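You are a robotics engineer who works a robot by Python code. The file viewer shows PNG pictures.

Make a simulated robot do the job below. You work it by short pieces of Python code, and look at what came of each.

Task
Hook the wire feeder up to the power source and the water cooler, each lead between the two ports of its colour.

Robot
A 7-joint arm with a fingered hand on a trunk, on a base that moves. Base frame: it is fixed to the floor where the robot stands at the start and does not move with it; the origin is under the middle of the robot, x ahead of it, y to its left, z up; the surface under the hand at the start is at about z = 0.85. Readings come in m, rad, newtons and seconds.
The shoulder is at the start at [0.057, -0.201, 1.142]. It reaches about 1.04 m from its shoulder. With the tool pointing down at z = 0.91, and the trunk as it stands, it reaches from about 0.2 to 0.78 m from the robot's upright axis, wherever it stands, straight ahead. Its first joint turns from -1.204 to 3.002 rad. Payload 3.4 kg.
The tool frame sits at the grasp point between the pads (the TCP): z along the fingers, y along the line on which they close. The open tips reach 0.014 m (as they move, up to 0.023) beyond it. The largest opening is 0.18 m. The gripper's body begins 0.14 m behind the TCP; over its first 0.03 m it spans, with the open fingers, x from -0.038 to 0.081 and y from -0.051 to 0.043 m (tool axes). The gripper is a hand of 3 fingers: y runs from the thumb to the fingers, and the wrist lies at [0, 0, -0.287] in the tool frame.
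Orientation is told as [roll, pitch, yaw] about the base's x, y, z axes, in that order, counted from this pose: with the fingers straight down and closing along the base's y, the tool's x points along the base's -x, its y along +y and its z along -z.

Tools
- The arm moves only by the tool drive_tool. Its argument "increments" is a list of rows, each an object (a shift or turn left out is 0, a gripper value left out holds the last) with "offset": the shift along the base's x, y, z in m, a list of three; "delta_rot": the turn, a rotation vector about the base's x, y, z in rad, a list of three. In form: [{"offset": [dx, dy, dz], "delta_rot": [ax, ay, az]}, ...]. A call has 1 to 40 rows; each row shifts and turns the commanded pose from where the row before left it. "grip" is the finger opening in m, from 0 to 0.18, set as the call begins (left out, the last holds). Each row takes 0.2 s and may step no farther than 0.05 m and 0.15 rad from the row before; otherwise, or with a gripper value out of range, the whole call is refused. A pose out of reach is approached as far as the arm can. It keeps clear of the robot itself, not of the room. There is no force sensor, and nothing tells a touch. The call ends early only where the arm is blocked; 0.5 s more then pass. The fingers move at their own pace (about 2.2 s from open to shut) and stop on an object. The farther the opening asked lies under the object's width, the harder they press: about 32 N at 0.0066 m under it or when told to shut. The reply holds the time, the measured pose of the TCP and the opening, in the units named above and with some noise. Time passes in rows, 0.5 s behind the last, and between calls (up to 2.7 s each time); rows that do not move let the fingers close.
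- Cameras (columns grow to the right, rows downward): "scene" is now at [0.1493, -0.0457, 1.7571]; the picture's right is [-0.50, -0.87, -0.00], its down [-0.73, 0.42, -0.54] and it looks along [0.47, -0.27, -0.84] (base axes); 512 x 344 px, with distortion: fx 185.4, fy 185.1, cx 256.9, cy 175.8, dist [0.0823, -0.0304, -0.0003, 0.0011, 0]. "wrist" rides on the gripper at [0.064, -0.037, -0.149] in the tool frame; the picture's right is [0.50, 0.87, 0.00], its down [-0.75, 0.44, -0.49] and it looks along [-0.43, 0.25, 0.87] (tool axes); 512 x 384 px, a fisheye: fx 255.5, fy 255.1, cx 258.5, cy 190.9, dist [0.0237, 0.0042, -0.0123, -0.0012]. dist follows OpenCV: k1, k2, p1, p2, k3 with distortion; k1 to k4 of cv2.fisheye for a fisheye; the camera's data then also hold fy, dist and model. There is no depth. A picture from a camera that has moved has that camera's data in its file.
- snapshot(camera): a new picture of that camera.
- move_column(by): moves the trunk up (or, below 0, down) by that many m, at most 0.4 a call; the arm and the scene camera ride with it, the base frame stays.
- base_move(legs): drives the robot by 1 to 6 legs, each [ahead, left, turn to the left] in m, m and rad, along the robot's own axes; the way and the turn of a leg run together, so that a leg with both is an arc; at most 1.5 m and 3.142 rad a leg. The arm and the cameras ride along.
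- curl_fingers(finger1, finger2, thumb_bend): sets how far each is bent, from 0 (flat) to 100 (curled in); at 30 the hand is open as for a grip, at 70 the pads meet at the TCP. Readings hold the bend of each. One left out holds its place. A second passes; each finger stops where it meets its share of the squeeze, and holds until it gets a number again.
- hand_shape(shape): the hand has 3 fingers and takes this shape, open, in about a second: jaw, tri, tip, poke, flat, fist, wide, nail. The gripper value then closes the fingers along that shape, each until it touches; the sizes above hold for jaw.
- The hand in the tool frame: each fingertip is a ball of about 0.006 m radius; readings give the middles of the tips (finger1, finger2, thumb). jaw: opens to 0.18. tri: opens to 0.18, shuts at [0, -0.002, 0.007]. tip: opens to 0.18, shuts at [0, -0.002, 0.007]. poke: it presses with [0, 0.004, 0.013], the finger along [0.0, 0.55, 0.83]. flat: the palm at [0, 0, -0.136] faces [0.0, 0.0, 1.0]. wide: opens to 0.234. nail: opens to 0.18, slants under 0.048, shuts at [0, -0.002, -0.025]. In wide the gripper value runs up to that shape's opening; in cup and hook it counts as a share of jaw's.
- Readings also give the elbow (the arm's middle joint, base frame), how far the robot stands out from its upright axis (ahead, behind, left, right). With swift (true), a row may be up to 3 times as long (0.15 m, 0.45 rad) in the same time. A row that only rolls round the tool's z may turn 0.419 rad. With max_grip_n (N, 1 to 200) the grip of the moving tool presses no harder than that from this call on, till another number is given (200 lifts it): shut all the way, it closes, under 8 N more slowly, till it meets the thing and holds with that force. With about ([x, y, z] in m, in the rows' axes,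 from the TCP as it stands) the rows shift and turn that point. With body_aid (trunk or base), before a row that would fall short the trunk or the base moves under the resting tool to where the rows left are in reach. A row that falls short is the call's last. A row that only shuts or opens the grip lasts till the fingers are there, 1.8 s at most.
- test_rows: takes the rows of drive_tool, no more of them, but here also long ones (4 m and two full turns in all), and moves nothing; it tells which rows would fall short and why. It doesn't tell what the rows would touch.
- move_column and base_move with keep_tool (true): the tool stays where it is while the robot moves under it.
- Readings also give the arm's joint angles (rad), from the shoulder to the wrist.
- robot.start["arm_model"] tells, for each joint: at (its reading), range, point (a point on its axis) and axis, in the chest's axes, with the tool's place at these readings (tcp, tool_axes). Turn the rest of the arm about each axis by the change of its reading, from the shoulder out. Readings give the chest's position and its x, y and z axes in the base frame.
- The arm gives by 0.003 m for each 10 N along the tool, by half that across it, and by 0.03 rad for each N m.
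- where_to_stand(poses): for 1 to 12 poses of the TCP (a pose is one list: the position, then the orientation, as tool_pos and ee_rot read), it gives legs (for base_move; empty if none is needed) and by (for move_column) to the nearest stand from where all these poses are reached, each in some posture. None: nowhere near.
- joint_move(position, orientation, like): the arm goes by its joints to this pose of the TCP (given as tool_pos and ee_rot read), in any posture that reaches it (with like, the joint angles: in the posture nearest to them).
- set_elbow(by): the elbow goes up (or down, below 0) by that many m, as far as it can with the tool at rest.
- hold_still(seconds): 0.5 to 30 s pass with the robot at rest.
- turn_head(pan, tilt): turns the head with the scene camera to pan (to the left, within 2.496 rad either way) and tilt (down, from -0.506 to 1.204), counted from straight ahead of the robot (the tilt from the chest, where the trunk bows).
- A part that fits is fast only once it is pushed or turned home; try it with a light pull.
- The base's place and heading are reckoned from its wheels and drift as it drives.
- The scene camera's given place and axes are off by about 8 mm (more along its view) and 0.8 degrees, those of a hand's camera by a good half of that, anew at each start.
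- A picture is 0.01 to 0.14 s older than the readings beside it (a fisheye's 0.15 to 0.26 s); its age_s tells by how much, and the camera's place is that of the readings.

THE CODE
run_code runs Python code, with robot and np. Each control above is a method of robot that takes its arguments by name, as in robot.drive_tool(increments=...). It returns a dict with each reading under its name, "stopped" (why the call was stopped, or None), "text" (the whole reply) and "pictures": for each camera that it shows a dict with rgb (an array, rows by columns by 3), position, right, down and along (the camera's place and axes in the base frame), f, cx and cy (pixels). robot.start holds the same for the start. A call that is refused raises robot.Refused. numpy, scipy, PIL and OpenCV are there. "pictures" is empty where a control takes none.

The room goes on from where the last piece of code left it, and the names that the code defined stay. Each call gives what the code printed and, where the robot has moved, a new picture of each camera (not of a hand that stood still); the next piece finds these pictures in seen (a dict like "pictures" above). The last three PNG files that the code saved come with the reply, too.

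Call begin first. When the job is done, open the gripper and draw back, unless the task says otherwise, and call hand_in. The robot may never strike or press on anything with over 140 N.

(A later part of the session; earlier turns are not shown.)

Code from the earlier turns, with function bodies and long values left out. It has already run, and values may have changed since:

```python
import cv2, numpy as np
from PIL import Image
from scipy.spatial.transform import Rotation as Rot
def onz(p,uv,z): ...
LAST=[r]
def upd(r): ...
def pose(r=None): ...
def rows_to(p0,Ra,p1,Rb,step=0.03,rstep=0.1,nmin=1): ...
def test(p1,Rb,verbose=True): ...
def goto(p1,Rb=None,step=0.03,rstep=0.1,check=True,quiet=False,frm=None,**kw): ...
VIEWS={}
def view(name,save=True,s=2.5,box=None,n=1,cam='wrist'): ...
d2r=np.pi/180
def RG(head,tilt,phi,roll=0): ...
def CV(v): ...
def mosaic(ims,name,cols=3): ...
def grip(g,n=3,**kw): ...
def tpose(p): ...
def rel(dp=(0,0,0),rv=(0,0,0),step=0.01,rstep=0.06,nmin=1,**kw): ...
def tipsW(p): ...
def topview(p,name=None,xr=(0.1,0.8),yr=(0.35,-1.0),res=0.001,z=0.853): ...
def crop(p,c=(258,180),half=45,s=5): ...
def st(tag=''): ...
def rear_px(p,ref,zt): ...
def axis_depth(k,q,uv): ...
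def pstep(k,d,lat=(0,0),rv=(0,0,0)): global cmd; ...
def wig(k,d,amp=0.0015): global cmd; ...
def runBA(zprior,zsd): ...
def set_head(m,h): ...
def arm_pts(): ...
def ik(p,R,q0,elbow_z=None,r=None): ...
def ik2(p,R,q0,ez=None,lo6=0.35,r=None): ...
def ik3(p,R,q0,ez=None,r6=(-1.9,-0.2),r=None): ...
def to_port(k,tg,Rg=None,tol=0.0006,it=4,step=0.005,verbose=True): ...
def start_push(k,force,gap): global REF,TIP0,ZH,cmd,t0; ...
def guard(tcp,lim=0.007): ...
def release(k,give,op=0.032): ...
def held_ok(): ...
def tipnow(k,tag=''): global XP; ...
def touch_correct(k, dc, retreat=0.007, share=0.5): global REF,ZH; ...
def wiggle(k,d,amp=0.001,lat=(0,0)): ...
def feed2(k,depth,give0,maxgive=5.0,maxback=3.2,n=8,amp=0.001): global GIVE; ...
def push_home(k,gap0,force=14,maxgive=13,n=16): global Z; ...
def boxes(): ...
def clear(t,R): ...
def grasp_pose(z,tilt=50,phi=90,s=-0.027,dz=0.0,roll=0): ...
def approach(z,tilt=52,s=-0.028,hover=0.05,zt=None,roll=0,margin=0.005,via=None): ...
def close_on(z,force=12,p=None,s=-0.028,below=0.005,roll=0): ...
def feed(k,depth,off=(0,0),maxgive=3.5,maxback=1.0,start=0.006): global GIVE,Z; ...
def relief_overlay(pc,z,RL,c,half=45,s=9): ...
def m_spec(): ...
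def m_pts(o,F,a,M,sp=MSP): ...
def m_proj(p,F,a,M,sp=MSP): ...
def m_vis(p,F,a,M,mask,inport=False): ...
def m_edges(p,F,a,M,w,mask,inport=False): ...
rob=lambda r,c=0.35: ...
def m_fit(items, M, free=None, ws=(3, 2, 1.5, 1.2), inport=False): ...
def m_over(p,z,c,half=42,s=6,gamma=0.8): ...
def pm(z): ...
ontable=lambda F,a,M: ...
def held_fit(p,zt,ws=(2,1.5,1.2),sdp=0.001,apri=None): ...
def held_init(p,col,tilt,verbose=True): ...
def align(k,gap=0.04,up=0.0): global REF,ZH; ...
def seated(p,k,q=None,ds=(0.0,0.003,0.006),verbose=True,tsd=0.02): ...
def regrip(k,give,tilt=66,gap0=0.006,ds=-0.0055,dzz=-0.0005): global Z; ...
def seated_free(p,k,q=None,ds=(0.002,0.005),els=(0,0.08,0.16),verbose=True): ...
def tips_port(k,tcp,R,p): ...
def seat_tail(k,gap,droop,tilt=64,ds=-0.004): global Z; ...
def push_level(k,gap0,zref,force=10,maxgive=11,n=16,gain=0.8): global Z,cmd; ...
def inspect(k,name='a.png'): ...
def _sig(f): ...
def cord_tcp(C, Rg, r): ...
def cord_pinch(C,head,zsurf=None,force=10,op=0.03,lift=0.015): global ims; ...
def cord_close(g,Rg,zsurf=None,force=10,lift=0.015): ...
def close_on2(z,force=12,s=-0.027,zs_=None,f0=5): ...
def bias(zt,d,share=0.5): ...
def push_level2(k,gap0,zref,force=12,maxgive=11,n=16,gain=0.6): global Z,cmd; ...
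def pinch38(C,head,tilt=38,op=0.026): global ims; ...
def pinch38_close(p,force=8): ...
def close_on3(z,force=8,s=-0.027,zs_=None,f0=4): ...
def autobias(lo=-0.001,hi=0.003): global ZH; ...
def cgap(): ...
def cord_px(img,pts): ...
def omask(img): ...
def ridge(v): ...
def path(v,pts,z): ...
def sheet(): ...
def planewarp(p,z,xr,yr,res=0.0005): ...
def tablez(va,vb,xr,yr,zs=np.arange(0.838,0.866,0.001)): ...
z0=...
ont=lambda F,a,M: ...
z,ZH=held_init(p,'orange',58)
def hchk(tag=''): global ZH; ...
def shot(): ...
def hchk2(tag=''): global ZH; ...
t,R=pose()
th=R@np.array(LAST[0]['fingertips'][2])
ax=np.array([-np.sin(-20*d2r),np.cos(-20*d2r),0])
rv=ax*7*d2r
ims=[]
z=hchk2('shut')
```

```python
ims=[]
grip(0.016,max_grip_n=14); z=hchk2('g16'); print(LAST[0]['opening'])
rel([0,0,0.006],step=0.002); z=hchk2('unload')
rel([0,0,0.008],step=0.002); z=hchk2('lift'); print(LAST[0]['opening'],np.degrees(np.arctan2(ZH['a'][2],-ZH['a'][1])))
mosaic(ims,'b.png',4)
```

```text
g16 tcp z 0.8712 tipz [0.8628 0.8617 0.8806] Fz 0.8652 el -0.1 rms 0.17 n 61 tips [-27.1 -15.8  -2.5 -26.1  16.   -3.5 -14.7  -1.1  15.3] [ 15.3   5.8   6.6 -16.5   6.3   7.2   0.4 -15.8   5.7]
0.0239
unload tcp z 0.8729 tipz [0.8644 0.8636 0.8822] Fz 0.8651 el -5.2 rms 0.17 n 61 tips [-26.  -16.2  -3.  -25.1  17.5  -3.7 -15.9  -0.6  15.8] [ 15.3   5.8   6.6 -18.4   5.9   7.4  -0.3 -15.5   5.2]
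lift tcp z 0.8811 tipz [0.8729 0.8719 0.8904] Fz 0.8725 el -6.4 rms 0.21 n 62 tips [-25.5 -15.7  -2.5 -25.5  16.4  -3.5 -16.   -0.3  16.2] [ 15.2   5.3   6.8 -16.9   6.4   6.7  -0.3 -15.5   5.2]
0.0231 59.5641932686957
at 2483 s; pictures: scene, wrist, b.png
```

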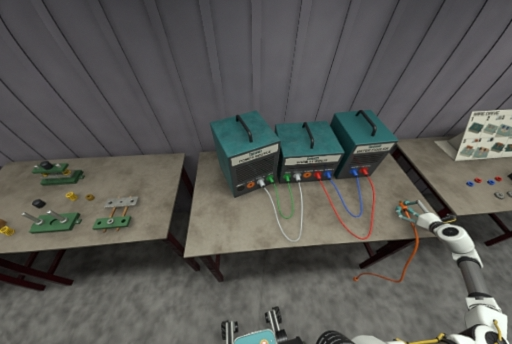

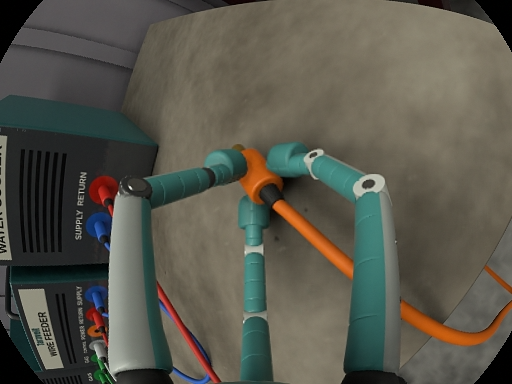

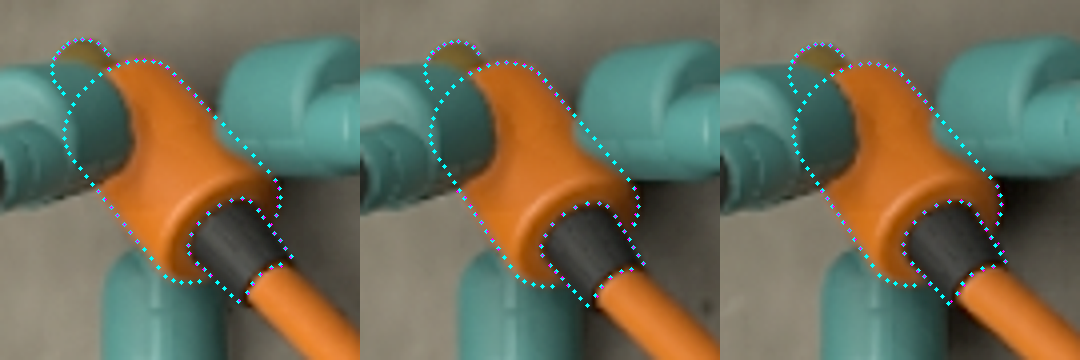

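```python
CW=[([0.35,-0.83,0.97],RG(-24,56,90)),([0.29,-0.80,1.08],RG(-28,58,90)),([0.28,-0.68,1.10],RG(-20,58,90)),([0.275,-0.55,1.10],RG(-8,58,90)),([0.31,-0.44,1.10],RG(-2,58,90)),([0.35,-0.37,1.09],RG(-2,58,90)),([0.45,-0.375,1.03],RG(-6,58,90)),([0.54,-0.39,0.96],RG(-6,59,90))]
rows=[];pa,Ra=pose()
for p_,R_ in CW:
    rows+=rows_to(pa,Ra,p_,R_,0.05,0.14); pa,Ra=np.array(p_),R_
tx=robot.test_rows(increments=rows)['text']; print(len(rows),tx)
print([ (j['range']) for j in robot.start['arm_model']['joints']] if 'joints' in robot.start['arm_model'] else robot.start['arm_model'])
```

```text
22 every row is in reach
fingertips at the last pose, as now bent (base frame): [[0.542, -0.405, 0.952], [0.545, -0.373, 0.951], [0.553, -0.391, 0.97]]
{'at': [0.1508, 2.54364, 0.28047, 1.71793, -0.56741, 1.62822, 1.88688], 'range': [[-1.15192, 2.96706], [-0.40143, 2.56563], [-2.56563, 2.56563], [0.03491, 2.51327], [-2.86234, 2.86234], [-2.00713, 2.00713], [-3.00197, 3.00197]], 'point': [[0.0173, -0.121, 0.0009], [0.0173, -0.1959, 0.0012], [0.0027, -0.2605, 0.0958], [-0.0016, -0.4038, 0.3261], [0.105, -0.3853, 0.3735], [0.3104, -0.2475, 0.413], [0.3174, -0.248, 0.3584]], 'axis': [[-0.0006, -1.0, 0.0044], [-0.9883, -0.0001, -0.1525], [-0.1264, -0.5593, 0.8193], [-0.3556, 0.7966, 0.4889], [0.9346, 0.3091, 0.1761], [-0.3057, 0.951, -0.0469], [0.1281, -0.0077, -0.9917]], 'slides': [False, False, False, False, False, False, False], 'tcp': [0.3472, -0.2498, 0.1281], 'tool_axes': [[-0.9918, 0.0017, -0.1282], [0.0027, 1.0, -0.0074], [0.1281, -0.0077, -0.9917]]}
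at 2483 s; pictures: scene, wrist
```

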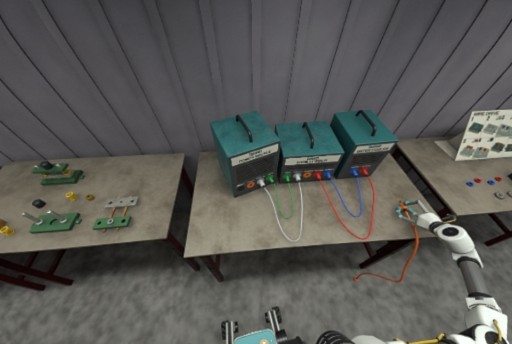

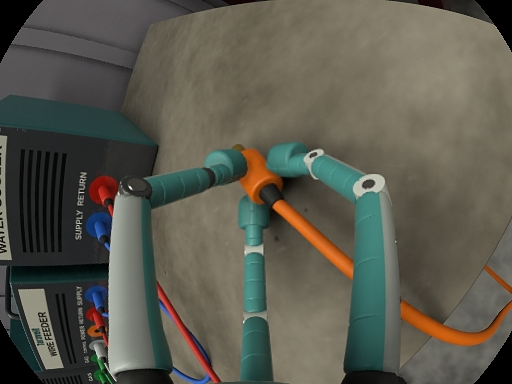

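```python
CW=[([0.36,-0.83,0.96],RG(-38,50,90)),([0.30,-0.80,1.08],RG(-45,50,90)),([0.28,-0.68,1.10],RG(-35,50,90)),([0.275,-0.55,1.10],RG(-22,50,90)),([0.31,-0.44,1.10],RG(-12,50,90)),([0.35,-0.37,1.09],RG(-6,52,90)),([0.45,-0.375,1.03],RG(-6,56,90)),([0.54,-0.39,0.96],RG(-6,59,90))]
rows=[];pa,Ra=pose()
for p_,R_ in CW:
    rows+=rows_to(pa,Ra,p_,R_,0.05,0.14); pa,Ra=np.array(p_),R_
tx=robot.test_rows(increments=rows)['text']; print(len(rows),tx)
ims=[]; L=[]
def shot():
    s=view('S',False,cam='scene'); L.append(cv2.resize(s['rgb'][150:330,250:470],None,fx=2.6,fy=2.6,interpolation=cv2.INTER_CUBIC))
if 'every row' in tx:
  for i in range(2):
    goto(*CW[i],step=0.006,rstep=0.025,quiet=True); hchk(str(i)); shot(); print(LAST[0]['joint angles'],LAST[0]['elbow'],np.round(np.array(LAST[0]['fingertips'])*1000,1).ravel())
    if not held_ok() or cgap()<18.5: break
  mosaic(L,'a.png',3); mosaic(ims,'b.png',4)
```

```text
23 every row is in reach
fingertips at the last pose, as now bent (base frame): [[0.542, -0.405, 0.952], [0.544, -0.373, 0.951], [0.553, -0.391, 0.969]]
0 inhand [-1.8 -5.8 23.5] tilt eq 66.4 yaw -4.4 rms 0.00 n 2 tips [-21.6 -12.1  -5.5 -19.7  12.2  -5.  -12.   -2.5  14.4] cgap 21.6
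[1.593, 1.862, -1.459, 1.318, -1.691, 0.719, 0.188] [-0.1373, -0.5279, 1.1538] [ 12.1   7.2   6.7 -12.3   7.3   6.7   1.3 -14.3   6.9]
1 inhand [-3.9 -1.6 14.8] tilt eq 73.2 yaw -18.4 rms 9.00 n 0 tips [-14.9 -10.9  -7.6  -7.1  12.   -4.6  -5.4  -5.6  13.8] cgap 21.6
[1.607, 1.96, -1.129, 1.503, -1.852, 1.107, 0.349] [-0.1779, -0.5184, 1.1635] [ 12.1   7.2   6.7 -12.3   7.3   6.7   1.3 -14.3   6.9]
at 2495 s; pictures: scene, wrist, a.png, b.png
```

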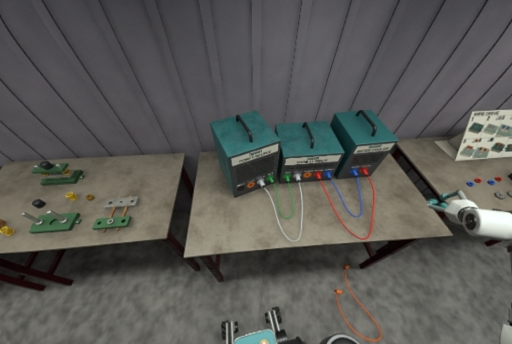

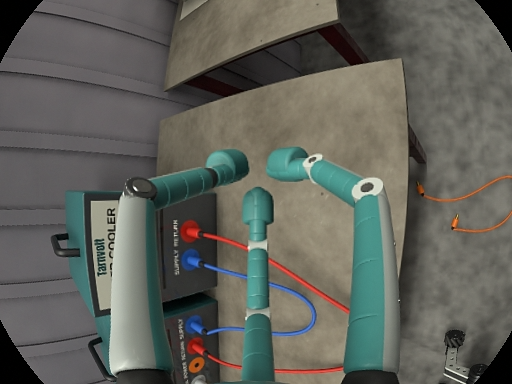

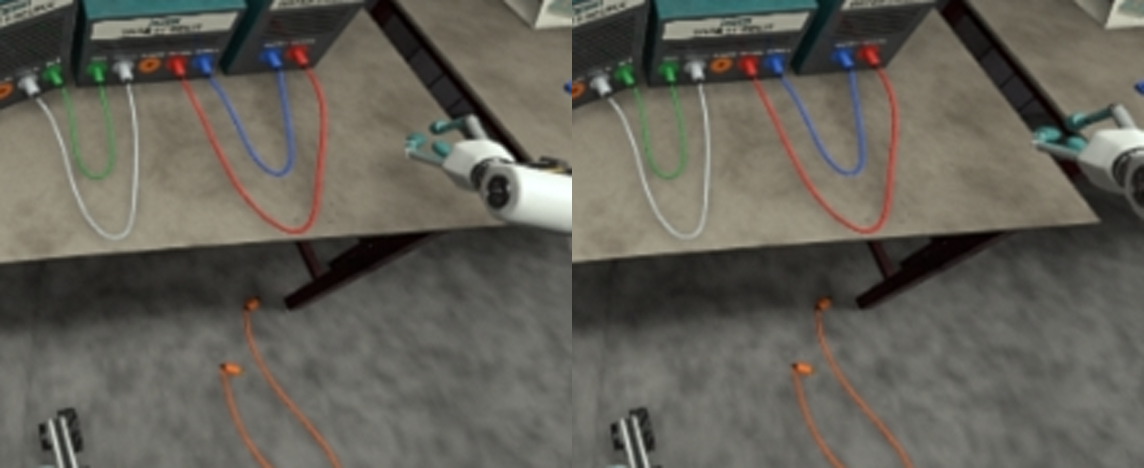

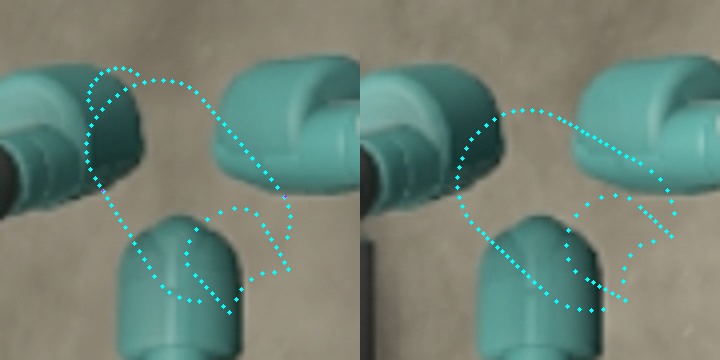

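```python
for v in ['f1','f2','f3','f4','f5']:
    r=VIEWS[v]['r']; print(v,r['tool_pos'],r['ee_rot'],r['joint angles'],r['robot x, y, heading'],r['trunk travel left (down, up)'],r['chest position'],r['chest axes'][2],r['opening'])
upd(robot.turn_head(pan=-1.3,tilt=1.15))
s=view('S',False,cam='scene',n=3); topview(CV(s) if False else s,'top.png',xr=(-0.6,0.5),yr=(0.2,-1.2),res=0.00125,z=0.005);
```

```text
f1 [0.3284, -0.4215, 1.0476] [-0.172, 0.005, 1.395] [1.735, 1.422, -1.07, 1.855, -1.52, 1.951, 0.602] [-0.1197, 0.0006, -0.008] [-0.25, 0.292] [-0.0824, -0.0078, 1.145] [0.1247, -0.006, 0.9922] 0.1196
f2 [-0.0687, -0.3, 0.2802] [-0.094, 0.003, 2.443] [1.229, 1.344, -1.522, 2.084, -2.286, 0.876, 0.096] [-0.4701, 0.0027, -0.002] [-0.001, 0.541] [-0.2991, -0.006, 0.8926] [0.5592, -0.0059, 0.829] 0.0986
f3 [0.1905, -0.1241, 0.1194] [-0.001, 0.001, 2.447] [1.178, 0.728, -1.52, 1.513, -2.37, 0.981, 0.148] [-0.2803, 0.05, -0.006] [0.0, 0.542] [-0.1075, 0.0445, 0.8934] [0.5591, -0.0034, 0.8291] 0.0987
f4 [0.243, -0.084, 0.0848] [0.002, -0.002, 2.438] [1.199, 0.543, -1.491, 1.232, -2.302, 0.944, 0.035] [-0.2803, 0.05, -0.006] [0.0, 0.542] [-0.1073, 0.0449, 0.8934] [0.5593, -0.003, 0.829] 0.0987
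f5 [0.1705, -0.171, 0.0605] [-0.35, 0.001, 2.444] [0.986, 0.862, -1.513, 1.346, -2.379, 0.304, 0.003] [-0.2804, 0.0501, -0.006] [0.0, 0.542] [-0.1076, 0.0441, 0.8936] [0.5594, -0.0041, 0.8289] 0.0987
at 2497 s; pictures: scene, wrist, top.png
```

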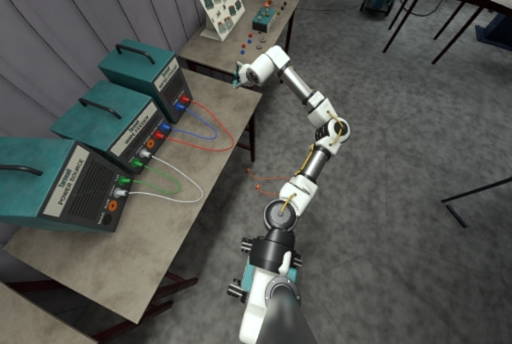

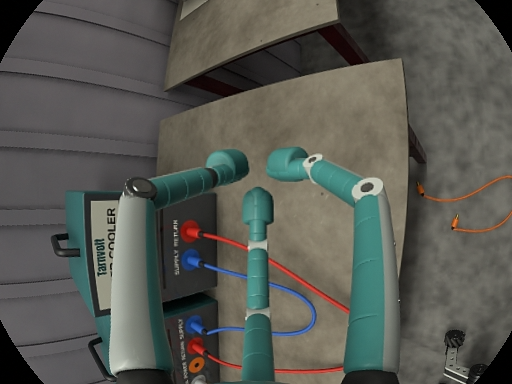

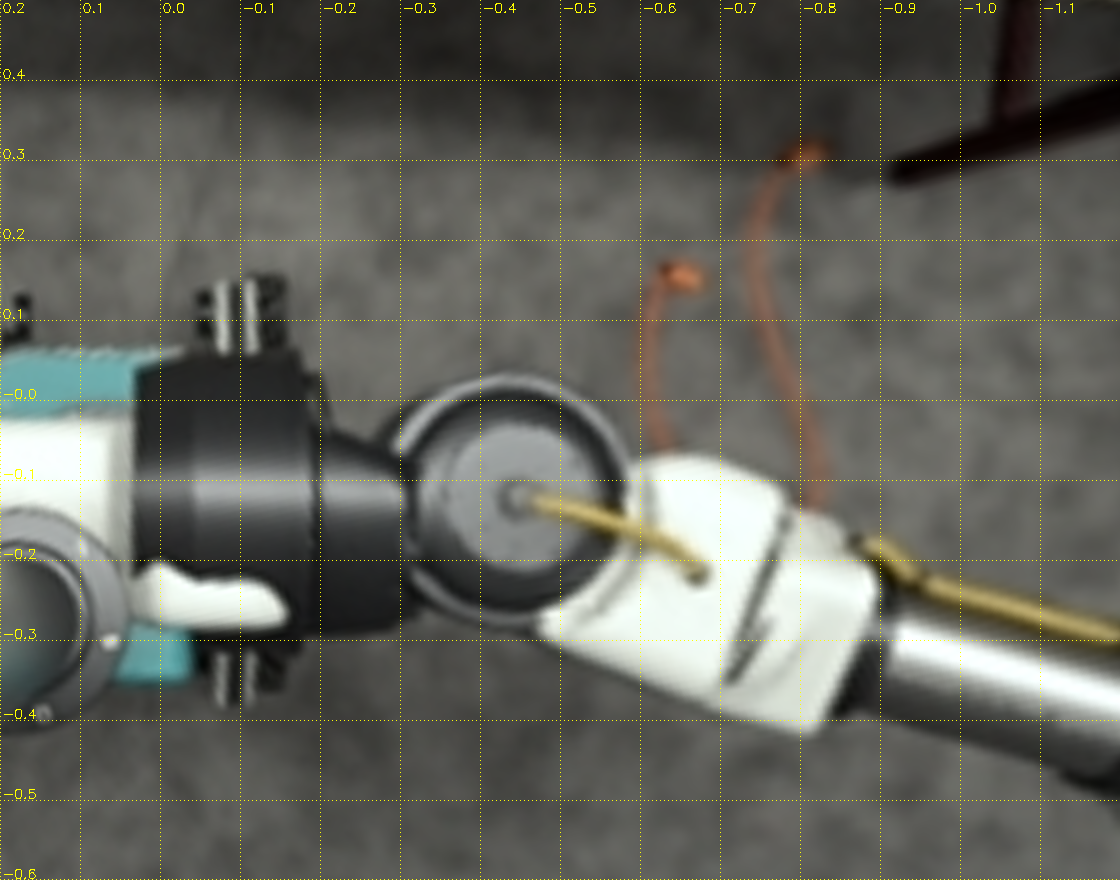

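```python
grip(0.06)
print(test([0.25,-0.45,1.12],RG(20,20,90)))
goto([0.27,-0.62,1.12],RG(-15,35,90),step=0.03,rstep=0.08)
goto([0.27,-0.35,1.12],RG(30,15,90),step=0.03,rstep=0.08)
r=upd(robot.base_move(legs=[[-0.52,0,0]])); print(r['stopped'],r['robot x, y, heading'],r['stands out'])
upd(robot.turn_head(pan=-1.0,tilt=1.0))
s=view('S',False,cam='scene',n=3); topview(s,'top.png',xr=(-1.1,0.5),yr=(0.3,-1.4),res=0.0016,z=0.005);
```

```text
True
at [ 0.2707 -0.6185  1.1211] err mm [0.7 1.5 1.1] rot err [-0.007 -0.001 -0.001] q [1.613, 1.986, -0.937, 1.663, -1.471, 1.506, -0.024]
at [ 0.2691 -0.3526  1.1188] err mm [-0.9 -2.6 -1.2] rot err [ 0.002  0.002 -0.001] q [1.531, 1.515, -0.656, 1.897, -1.279, 2.019, -0.037]
None [-0.6457, 0.0506, -0.009] [0.439, 0.287, 0.263, 0.659]
at 2509 s; pictures: scene, wrist, top.png
```

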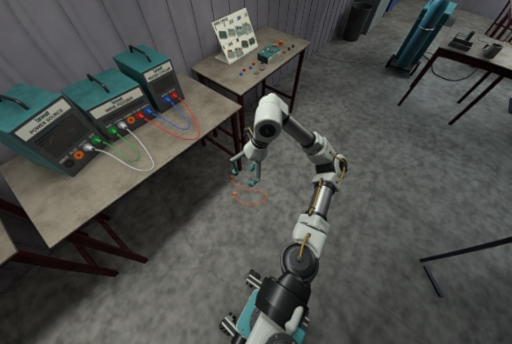

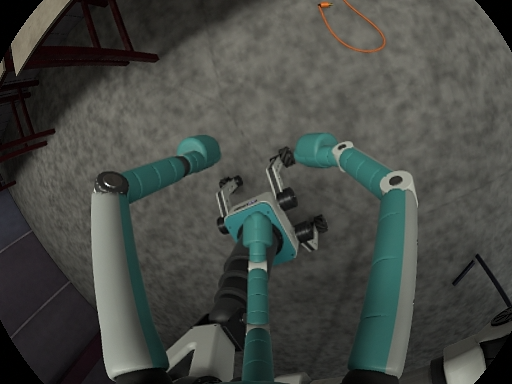

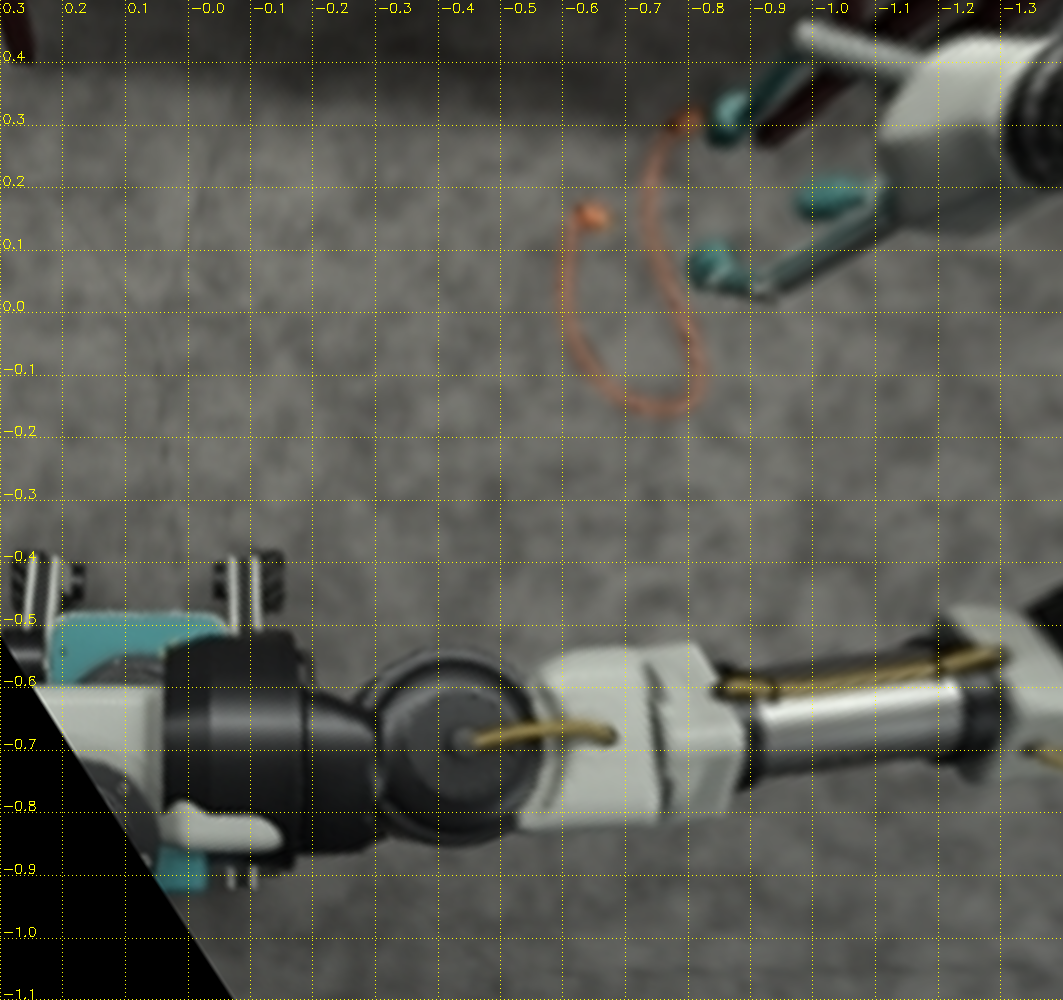

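```python
s=VIEWS['S']
for uv in [(440,295),(424,263),(511,241)]: print(uv,np.round(onz(s,uv,0.02),2))
upd(robot.turn_head(pan=-2.0,tilt=0.8)); s=view('S2',True,cam='scene',s=2)
topview(s,'top.png',xr=(-2.0,0.2),yr=(0.3,-2.0),res=0.0025,z=0.005);
print(robot.where_to_stand(poses=[[-0.137,-0.812,0.012,-0.35,0,2.39],[-0.137,-0.812,0.2,-0.1,0,2.39]])['text'])
```

```text
(440, 295) [-1.68 -0.78  0.02]
(424, 263) [-1.55 -0.96  0.02]
(511, 241) [-2.16 -1.56  0.02]
legs: [[0.225, -0.6, 0.0]]
by: -0.2
at 2511 s; pictures: scene, wrist, S2.png, top.png
```

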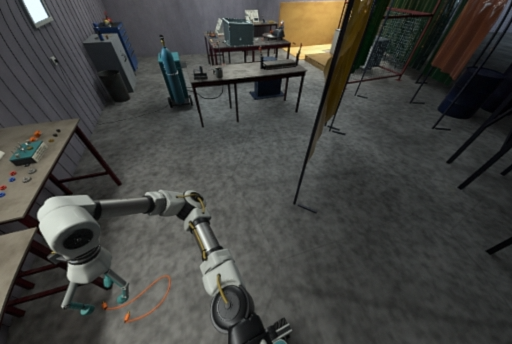

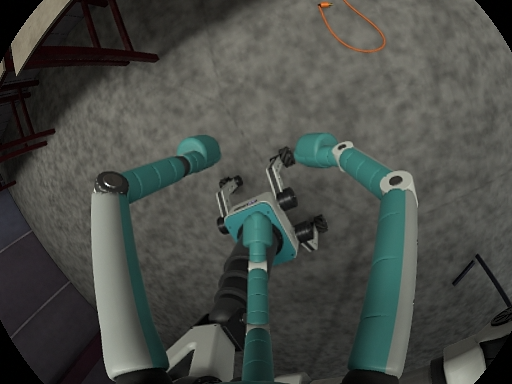

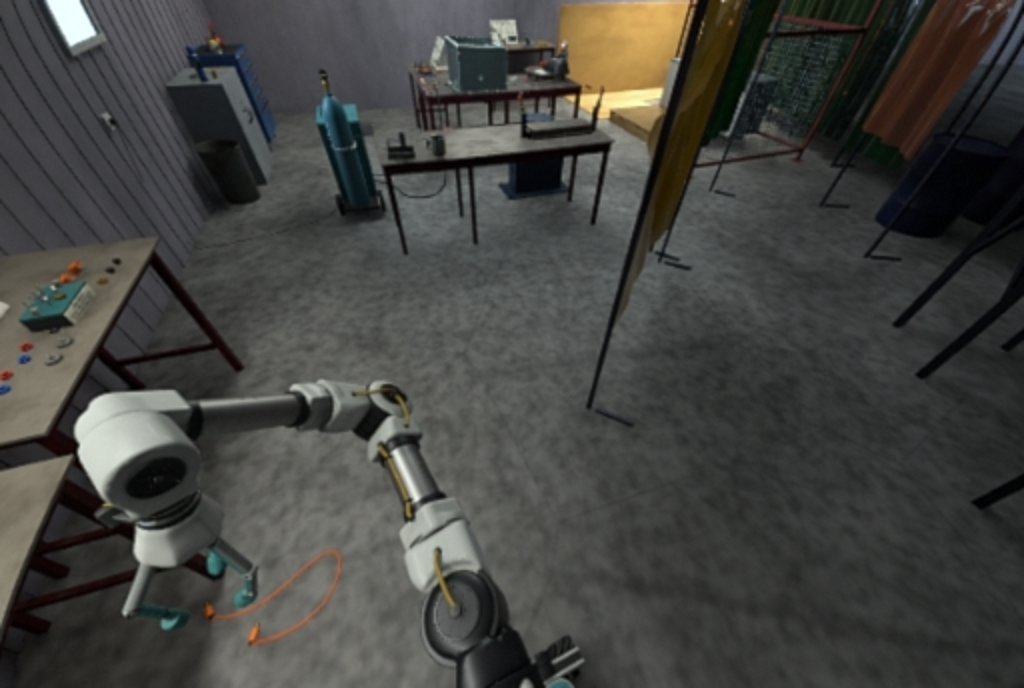

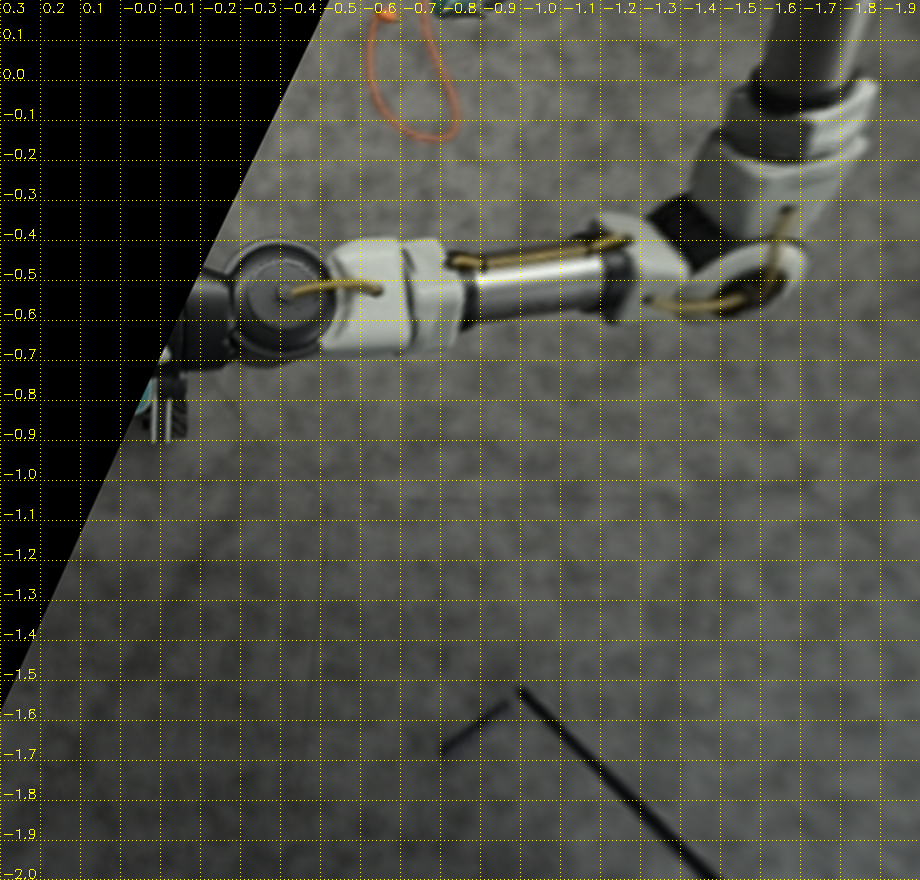

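```python
upd(robot.turn_head(pan=-0.4,tilt=0.9))
r=upd(robot.base_move(legs=[[0.0,-0.64,0],[0.07,0,0.009]])); print(r['stopped'],r['robot x, y, heading'],r['tool_pos'])
bx,by_,_=r['robot x, y, heading']
t=np.array([bx+0.42,by_-0.27,0.85]); print(test(t,RG(50,5,90)))
goto(t,RG(50,5,90),step=0.03,rstep=0.08)
r=upd(robot.move_column(by=-0.25)); print(r['stopped'],r['tool_pos'],r['joint angles'],r['trunk travel left (down, up)'])
t=np.array([bx+0.42,by_-0.25,0.30]); print(test(t,RG(50,5,90)))
goto(t,RG(50,5,90),step=0.03,rstep=0.08)
grip(0.10); view('f6',True,n=3,s=2.5);
```

```text
None [-0.5819, -0.5852, 0.008] [-0.1921, -0.9779, 1.1204]
True
at [-0.1636 -0.8578  0.8494] err mm [-1.7 -2.6 -0.6] rot err [ 0.001 -0.001  0.001] q [1.173, 1.309, -1.0, 2.147, -1.644, 1.611, -0.065]
None [-0.1635, -0.8581, 0.5993] [0.984, 1.703, -0.429, 2.505, -1.532, 1.368, 0.019] [-0.001, 0.541]
True
at [-0.1621 -0.8321  0.3017] err mm [-0.2  3.1  1.7] rot err [ 0.005 -0.002  0.004] q [0.665, 1.19, -0.801, 2.142, -2.316, 1.161, 0.005]
at 2529 s; pictures: scene, wrist, f6.png
```

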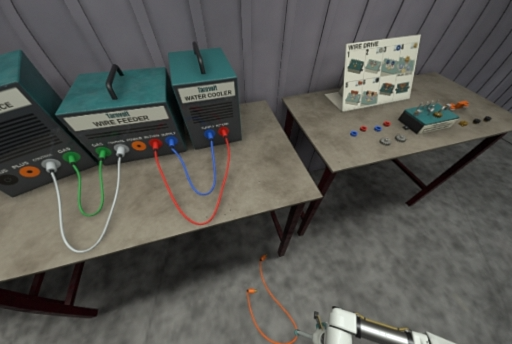

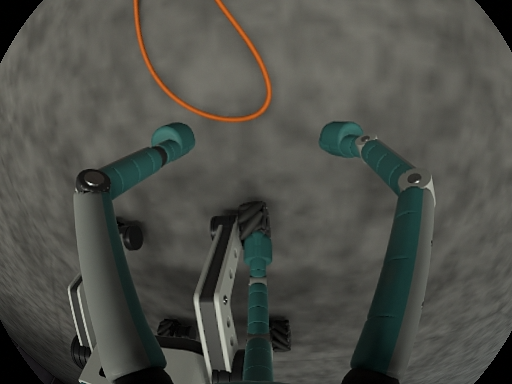

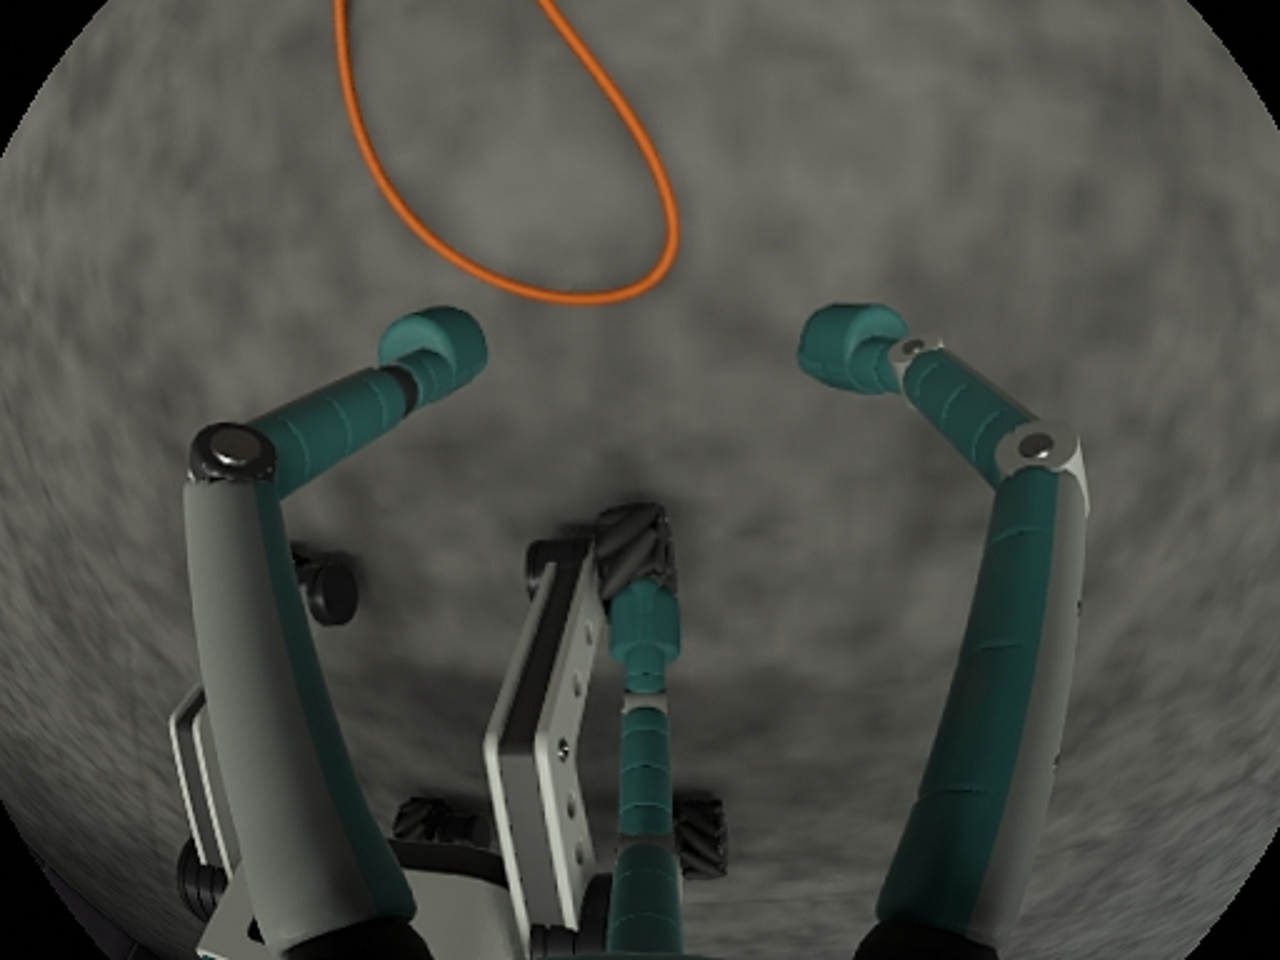

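```python
t=np.array([0.02,-0.78,0.33]); print(test(t,RG(50,10,90)))
goto(t,RG(50,10,90),step=0.03,rstep=0.08)
grip(0.17); p=view('f7',True,n=3,s=2.0)
A=topview(CV('f6'),None,xr=(-0.25,0.4),yr=(-0.5,-0.95),res=0.0008,z=0.0045); B=topview(CV('f7'),None,xr=(-0.25,0.4),yr=(-0.5,-0.95),res=0.0008,z=0.0045)
Image.fromarray(np.hstack([A,B])).save('top.png')
```

```text
True
at [ 0.0195 -0.7819  0.3288] err mm [-0.5 -1.9 -1.2] rot err [-0.003  0.    -0.002] q [0.988, 0.881, -0.754, 1.81, -2.208, 1.344, -0.215]
at 2533 s; pictures: scene, wrist, f7.png, top.png
```

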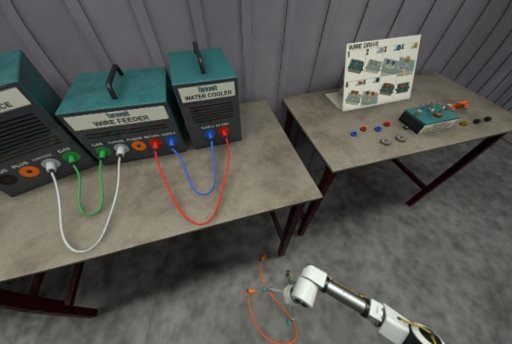

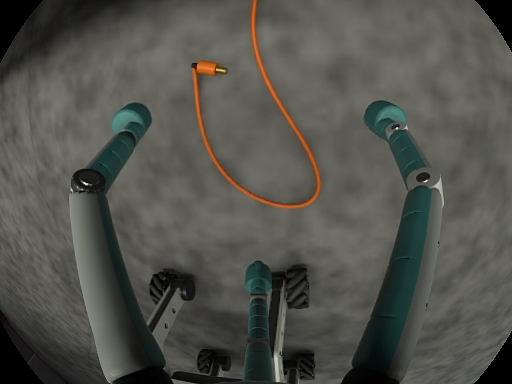

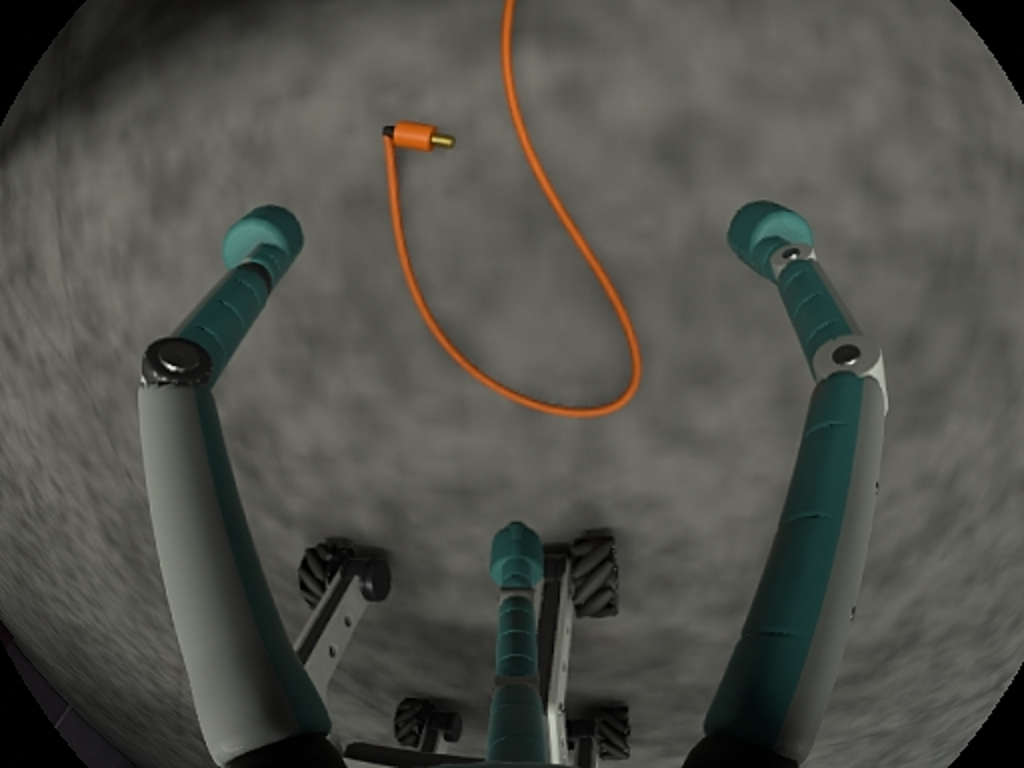

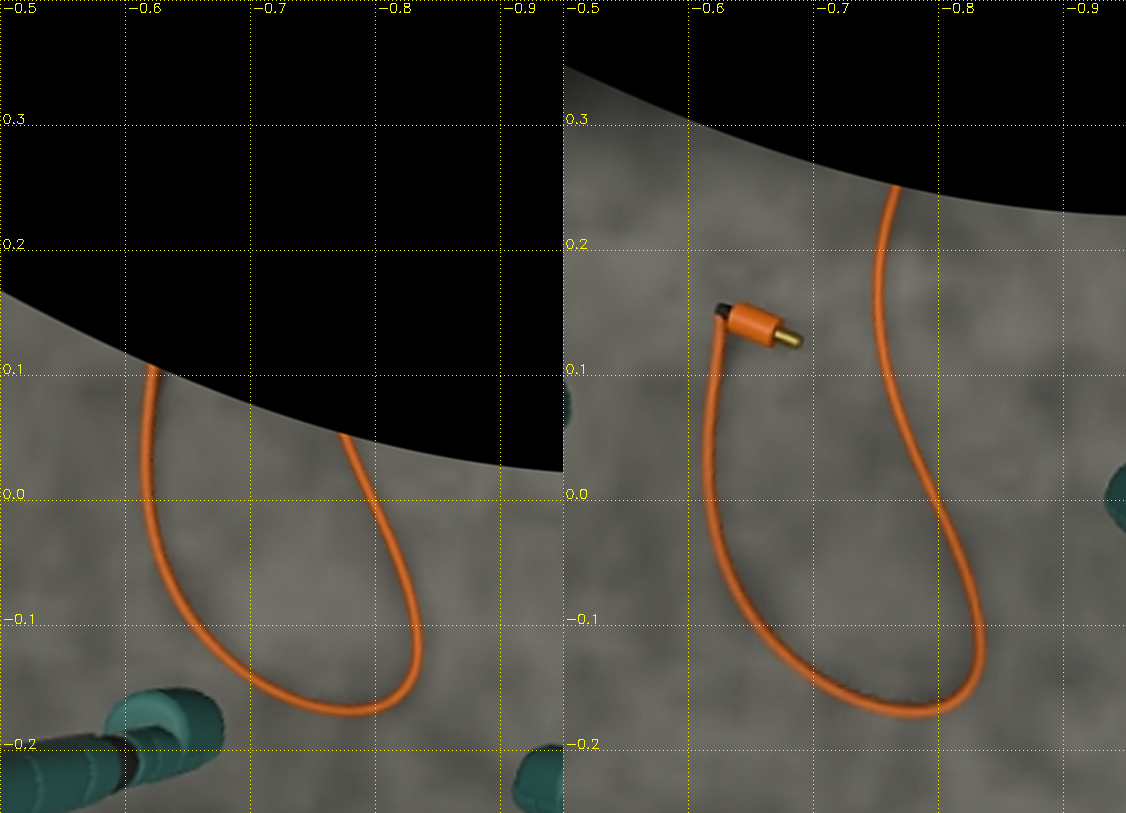

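```python
C=np.array([-0.143,-0.827,0.0045])
print(test(C+[0,0,0.15],RG(56,0,90)),test(C+[0,0,0.008],RG(56,0,90)))
goto(C+[0,0,0.15],RG(56,0,90),step=0.03,rstep=0.08)
grip(0.05,max_grip_n=8)
goto(C+[0,0,0.05],RG(56,0,90),step=0.015,rstep=0.08)
p=view('f8',False,n=3)
im=topview(CV(p),None,xr=(-0.21,-0.07),yr=(-0.74,-0.90),res=0.0002,z=0.0045)
cv2.drawMarker(im,(int((-0.74-C[1])/0.0002),int((-0.07-C[0])/0.0002)),(255,255,255),cv2.MARKER_CROSS,30,1); Image.fromarray(im).save('top.png'); print(tipsW(p))
```

```text
True True
at [-0.1405 -0.827   0.1529] err mm [ 2.5  0.  -1.6] rot err [ 0.002 -0.002 -0.005] q [0.716, 0.881, -0.915, 1.688, -2.456, 1.101, -0.237]
at [-0.1443 -0.8266  0.0541] err mm [-1.3  0.4 -0.4] rot err [-0.002  0.007  0.005] q [0.721, 0.71, -0.951, 1.335, -2.487, 0.918, -0.368]
[[-0.1307 -0.8539  0.0461]
 [-0.176  -0.8245  0.048 ]
 [-0.127  -0.8     0.0462]]
at 2541 s; pictures: scene, wrist, top.png
```

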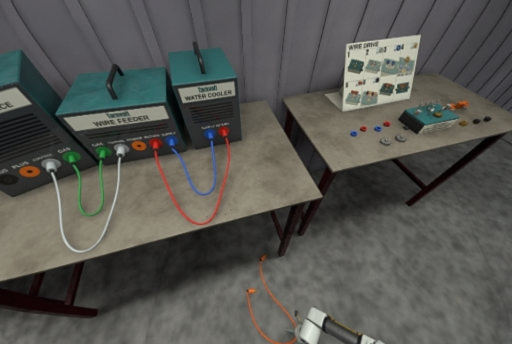

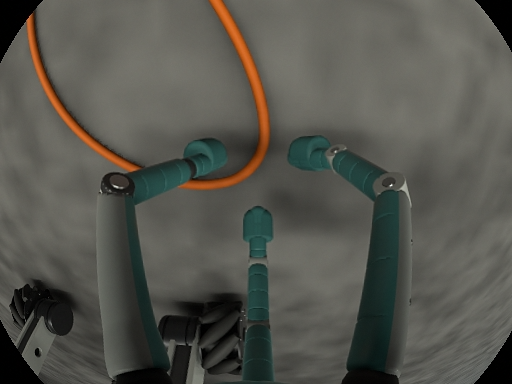

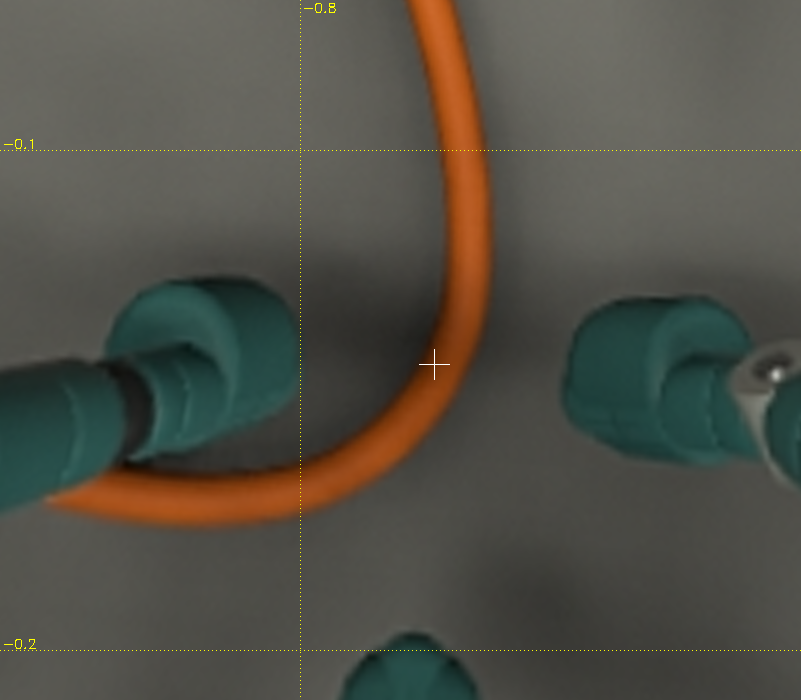

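```python
C=np.array([-0.1445,-0.828,0.0045])
g,Rg,p=cord_pinch(C,58,zsurf=0.0023,op=0.03)
t,R=tpose(p); rel([g[0]-t[0],g[1]-t[1],0.012-tipsW(p)[:,2].min()],step=0.003)
c=0
for i in range(8):
    p=view('_s',False); T=np.array(LAST[0]['fingertips']); tz=tipsW(p)[:,2]
    print(i,'cmd',c,'tcp',tpose(p)[0],'tips z',tz,np.round(T*1000,1).ravel())
    if i==0: z0=tz.mean()
    if (z0-c/1000)-tz.mean()<-0.002: break
    rel([0,0,-0.0015],step=0.002); c+=1.5
ims.append(crop(p)); mosaic(ims,'a.png')
```

```text
hover tcp [-0.1463 -0.8291  0.0246] tips [ 17.9  11.    7.2 -18.4  10.2   6.6  -0.3 -20.9   8.5] tipz [0.0175 0.018  0.0161] op 0.0296
0 cmd 0 tcp [-0.1452 -0.8303  0.019 ] tips z [0.0119 0.0124 0.0105] [ 17.9  11.    7.2 -18.4  10.2   6.6  -0.3 -20.9   8.5]
1 cmd 1.5 tcp [-0.1454 -0.8302  0.0198] tips z [0.0127 0.0132 0.0113] [ 17.9  11.    7.2 -18.4  10.2   6.6  -0.3 -20.9   8.5]
at 2548 s; pictures: scene, wrist, a.png
```

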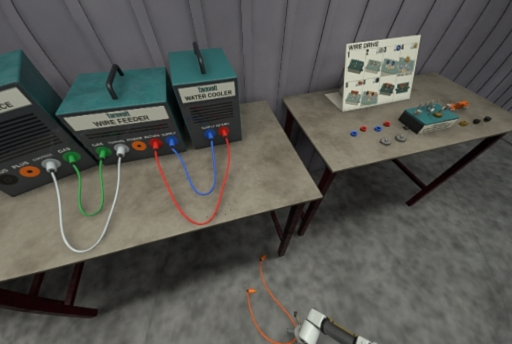

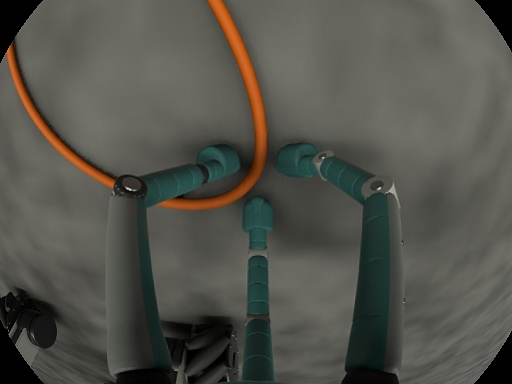

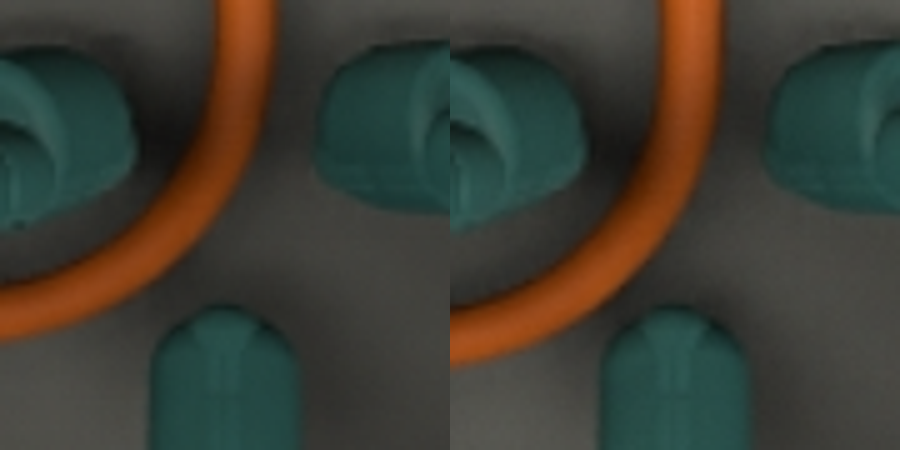

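```python
c=1.5
for i in range(7):
    rel([0,0,-0.002],step=0.002); c+=2
    p=view('_s',False); T=np.array(LAST[0]['fingertips']); tz=tipsW(p)[:,2]
    print(i,'cmd',c,'tcp',tpose(p)[0],'tips z',tz,np.round(T*1000,1).ravel())
    if (z0-c/1000)-tz.mean()<-0.003: break
ims=[crop(p)]; mosaic(ims,'a.png')
```

```text
0 cmd 3.5 tcp [-0.147  -0.8295  0.0168] tips z [0.0097 0.0101 0.0082] [ 17.9  11.    7.2 -18.4  10.2   6.6  -0.3 -20.9   8.5]
1 cmd 5.5 tcp [-0.146  -0.8295  0.0151] tips z [0.008  0.0085 0.0084] [ 17.9  11.    7.2 -18.4  10.2   6.6   0.3 -21.    6.6]
2 cmd 7.5 tcp [-0.1456 -0.8301  0.0146] tips z [0.0073 0.0073 0.0072] [ 18.9  10.9   7.4 -17.9  11.    7.4   0.5 -22.4   7.3]
at 2551 s; pictures: scene, wrist, a.png
```

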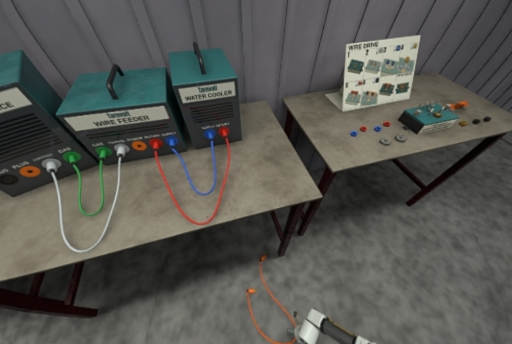

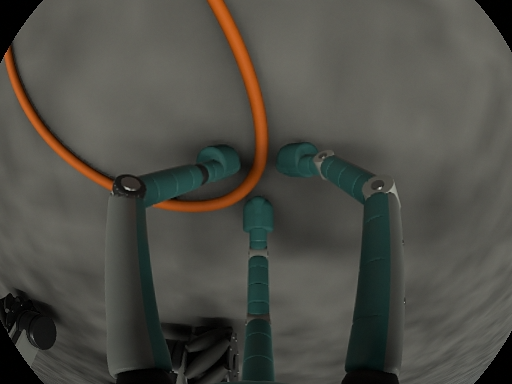

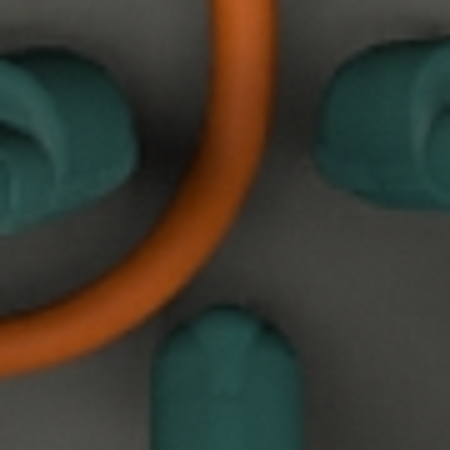

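```python
ims=[]
rel([0,0,0.002],step=0.002)
grip(0.012,max_grip_n=8); p=st('part')
grip(0.0,n=1,max_grip_n=12); st('shut'); print(cgap())
rel([0,0,0.015],step=0.004); st('lift'); print(cgap())
rel([0,0,0.04],step=0.006); st('lift2'); print(cgap())
mosaic(ims,'a.png',4)
```

```text
part tcp [-0.1446 -0.8301  0.0146] tips [  9.7   5.5   6.6 -12.5   7.7   7.1  -1.1 -10.3   7. ] tipz [0.0081 0.0075 0.0076] op 0.0143
shut tcp [-0.1445 -0.8302  0.0146] tips [  9.1   5.8   5.9 -11.1   6.5   5.6  -0.3 -12.    6.2] tipz [0.0088 0.009  0.0084] op 0.0145
18.15
lift tcp [-0.1457 -0.8309  0.0304] tips [  9.1   5.8   5.9 -11.1   6.5   5.6  -0.3 -12.    6.2] tipz [0.0245 0.0247 0.0241] op 0.0145
18.15
lift2 tcp [-0.1452 -0.8303  0.0707] tips [  9.3   7.3   6.5 -11.1   6.5   5.6  -0.3 -12.    6.2] tipz [0.0643 0.065  0.0644] op 0.0145
18.9
at 2559 s; pictures: scene, wrist, a.png
```

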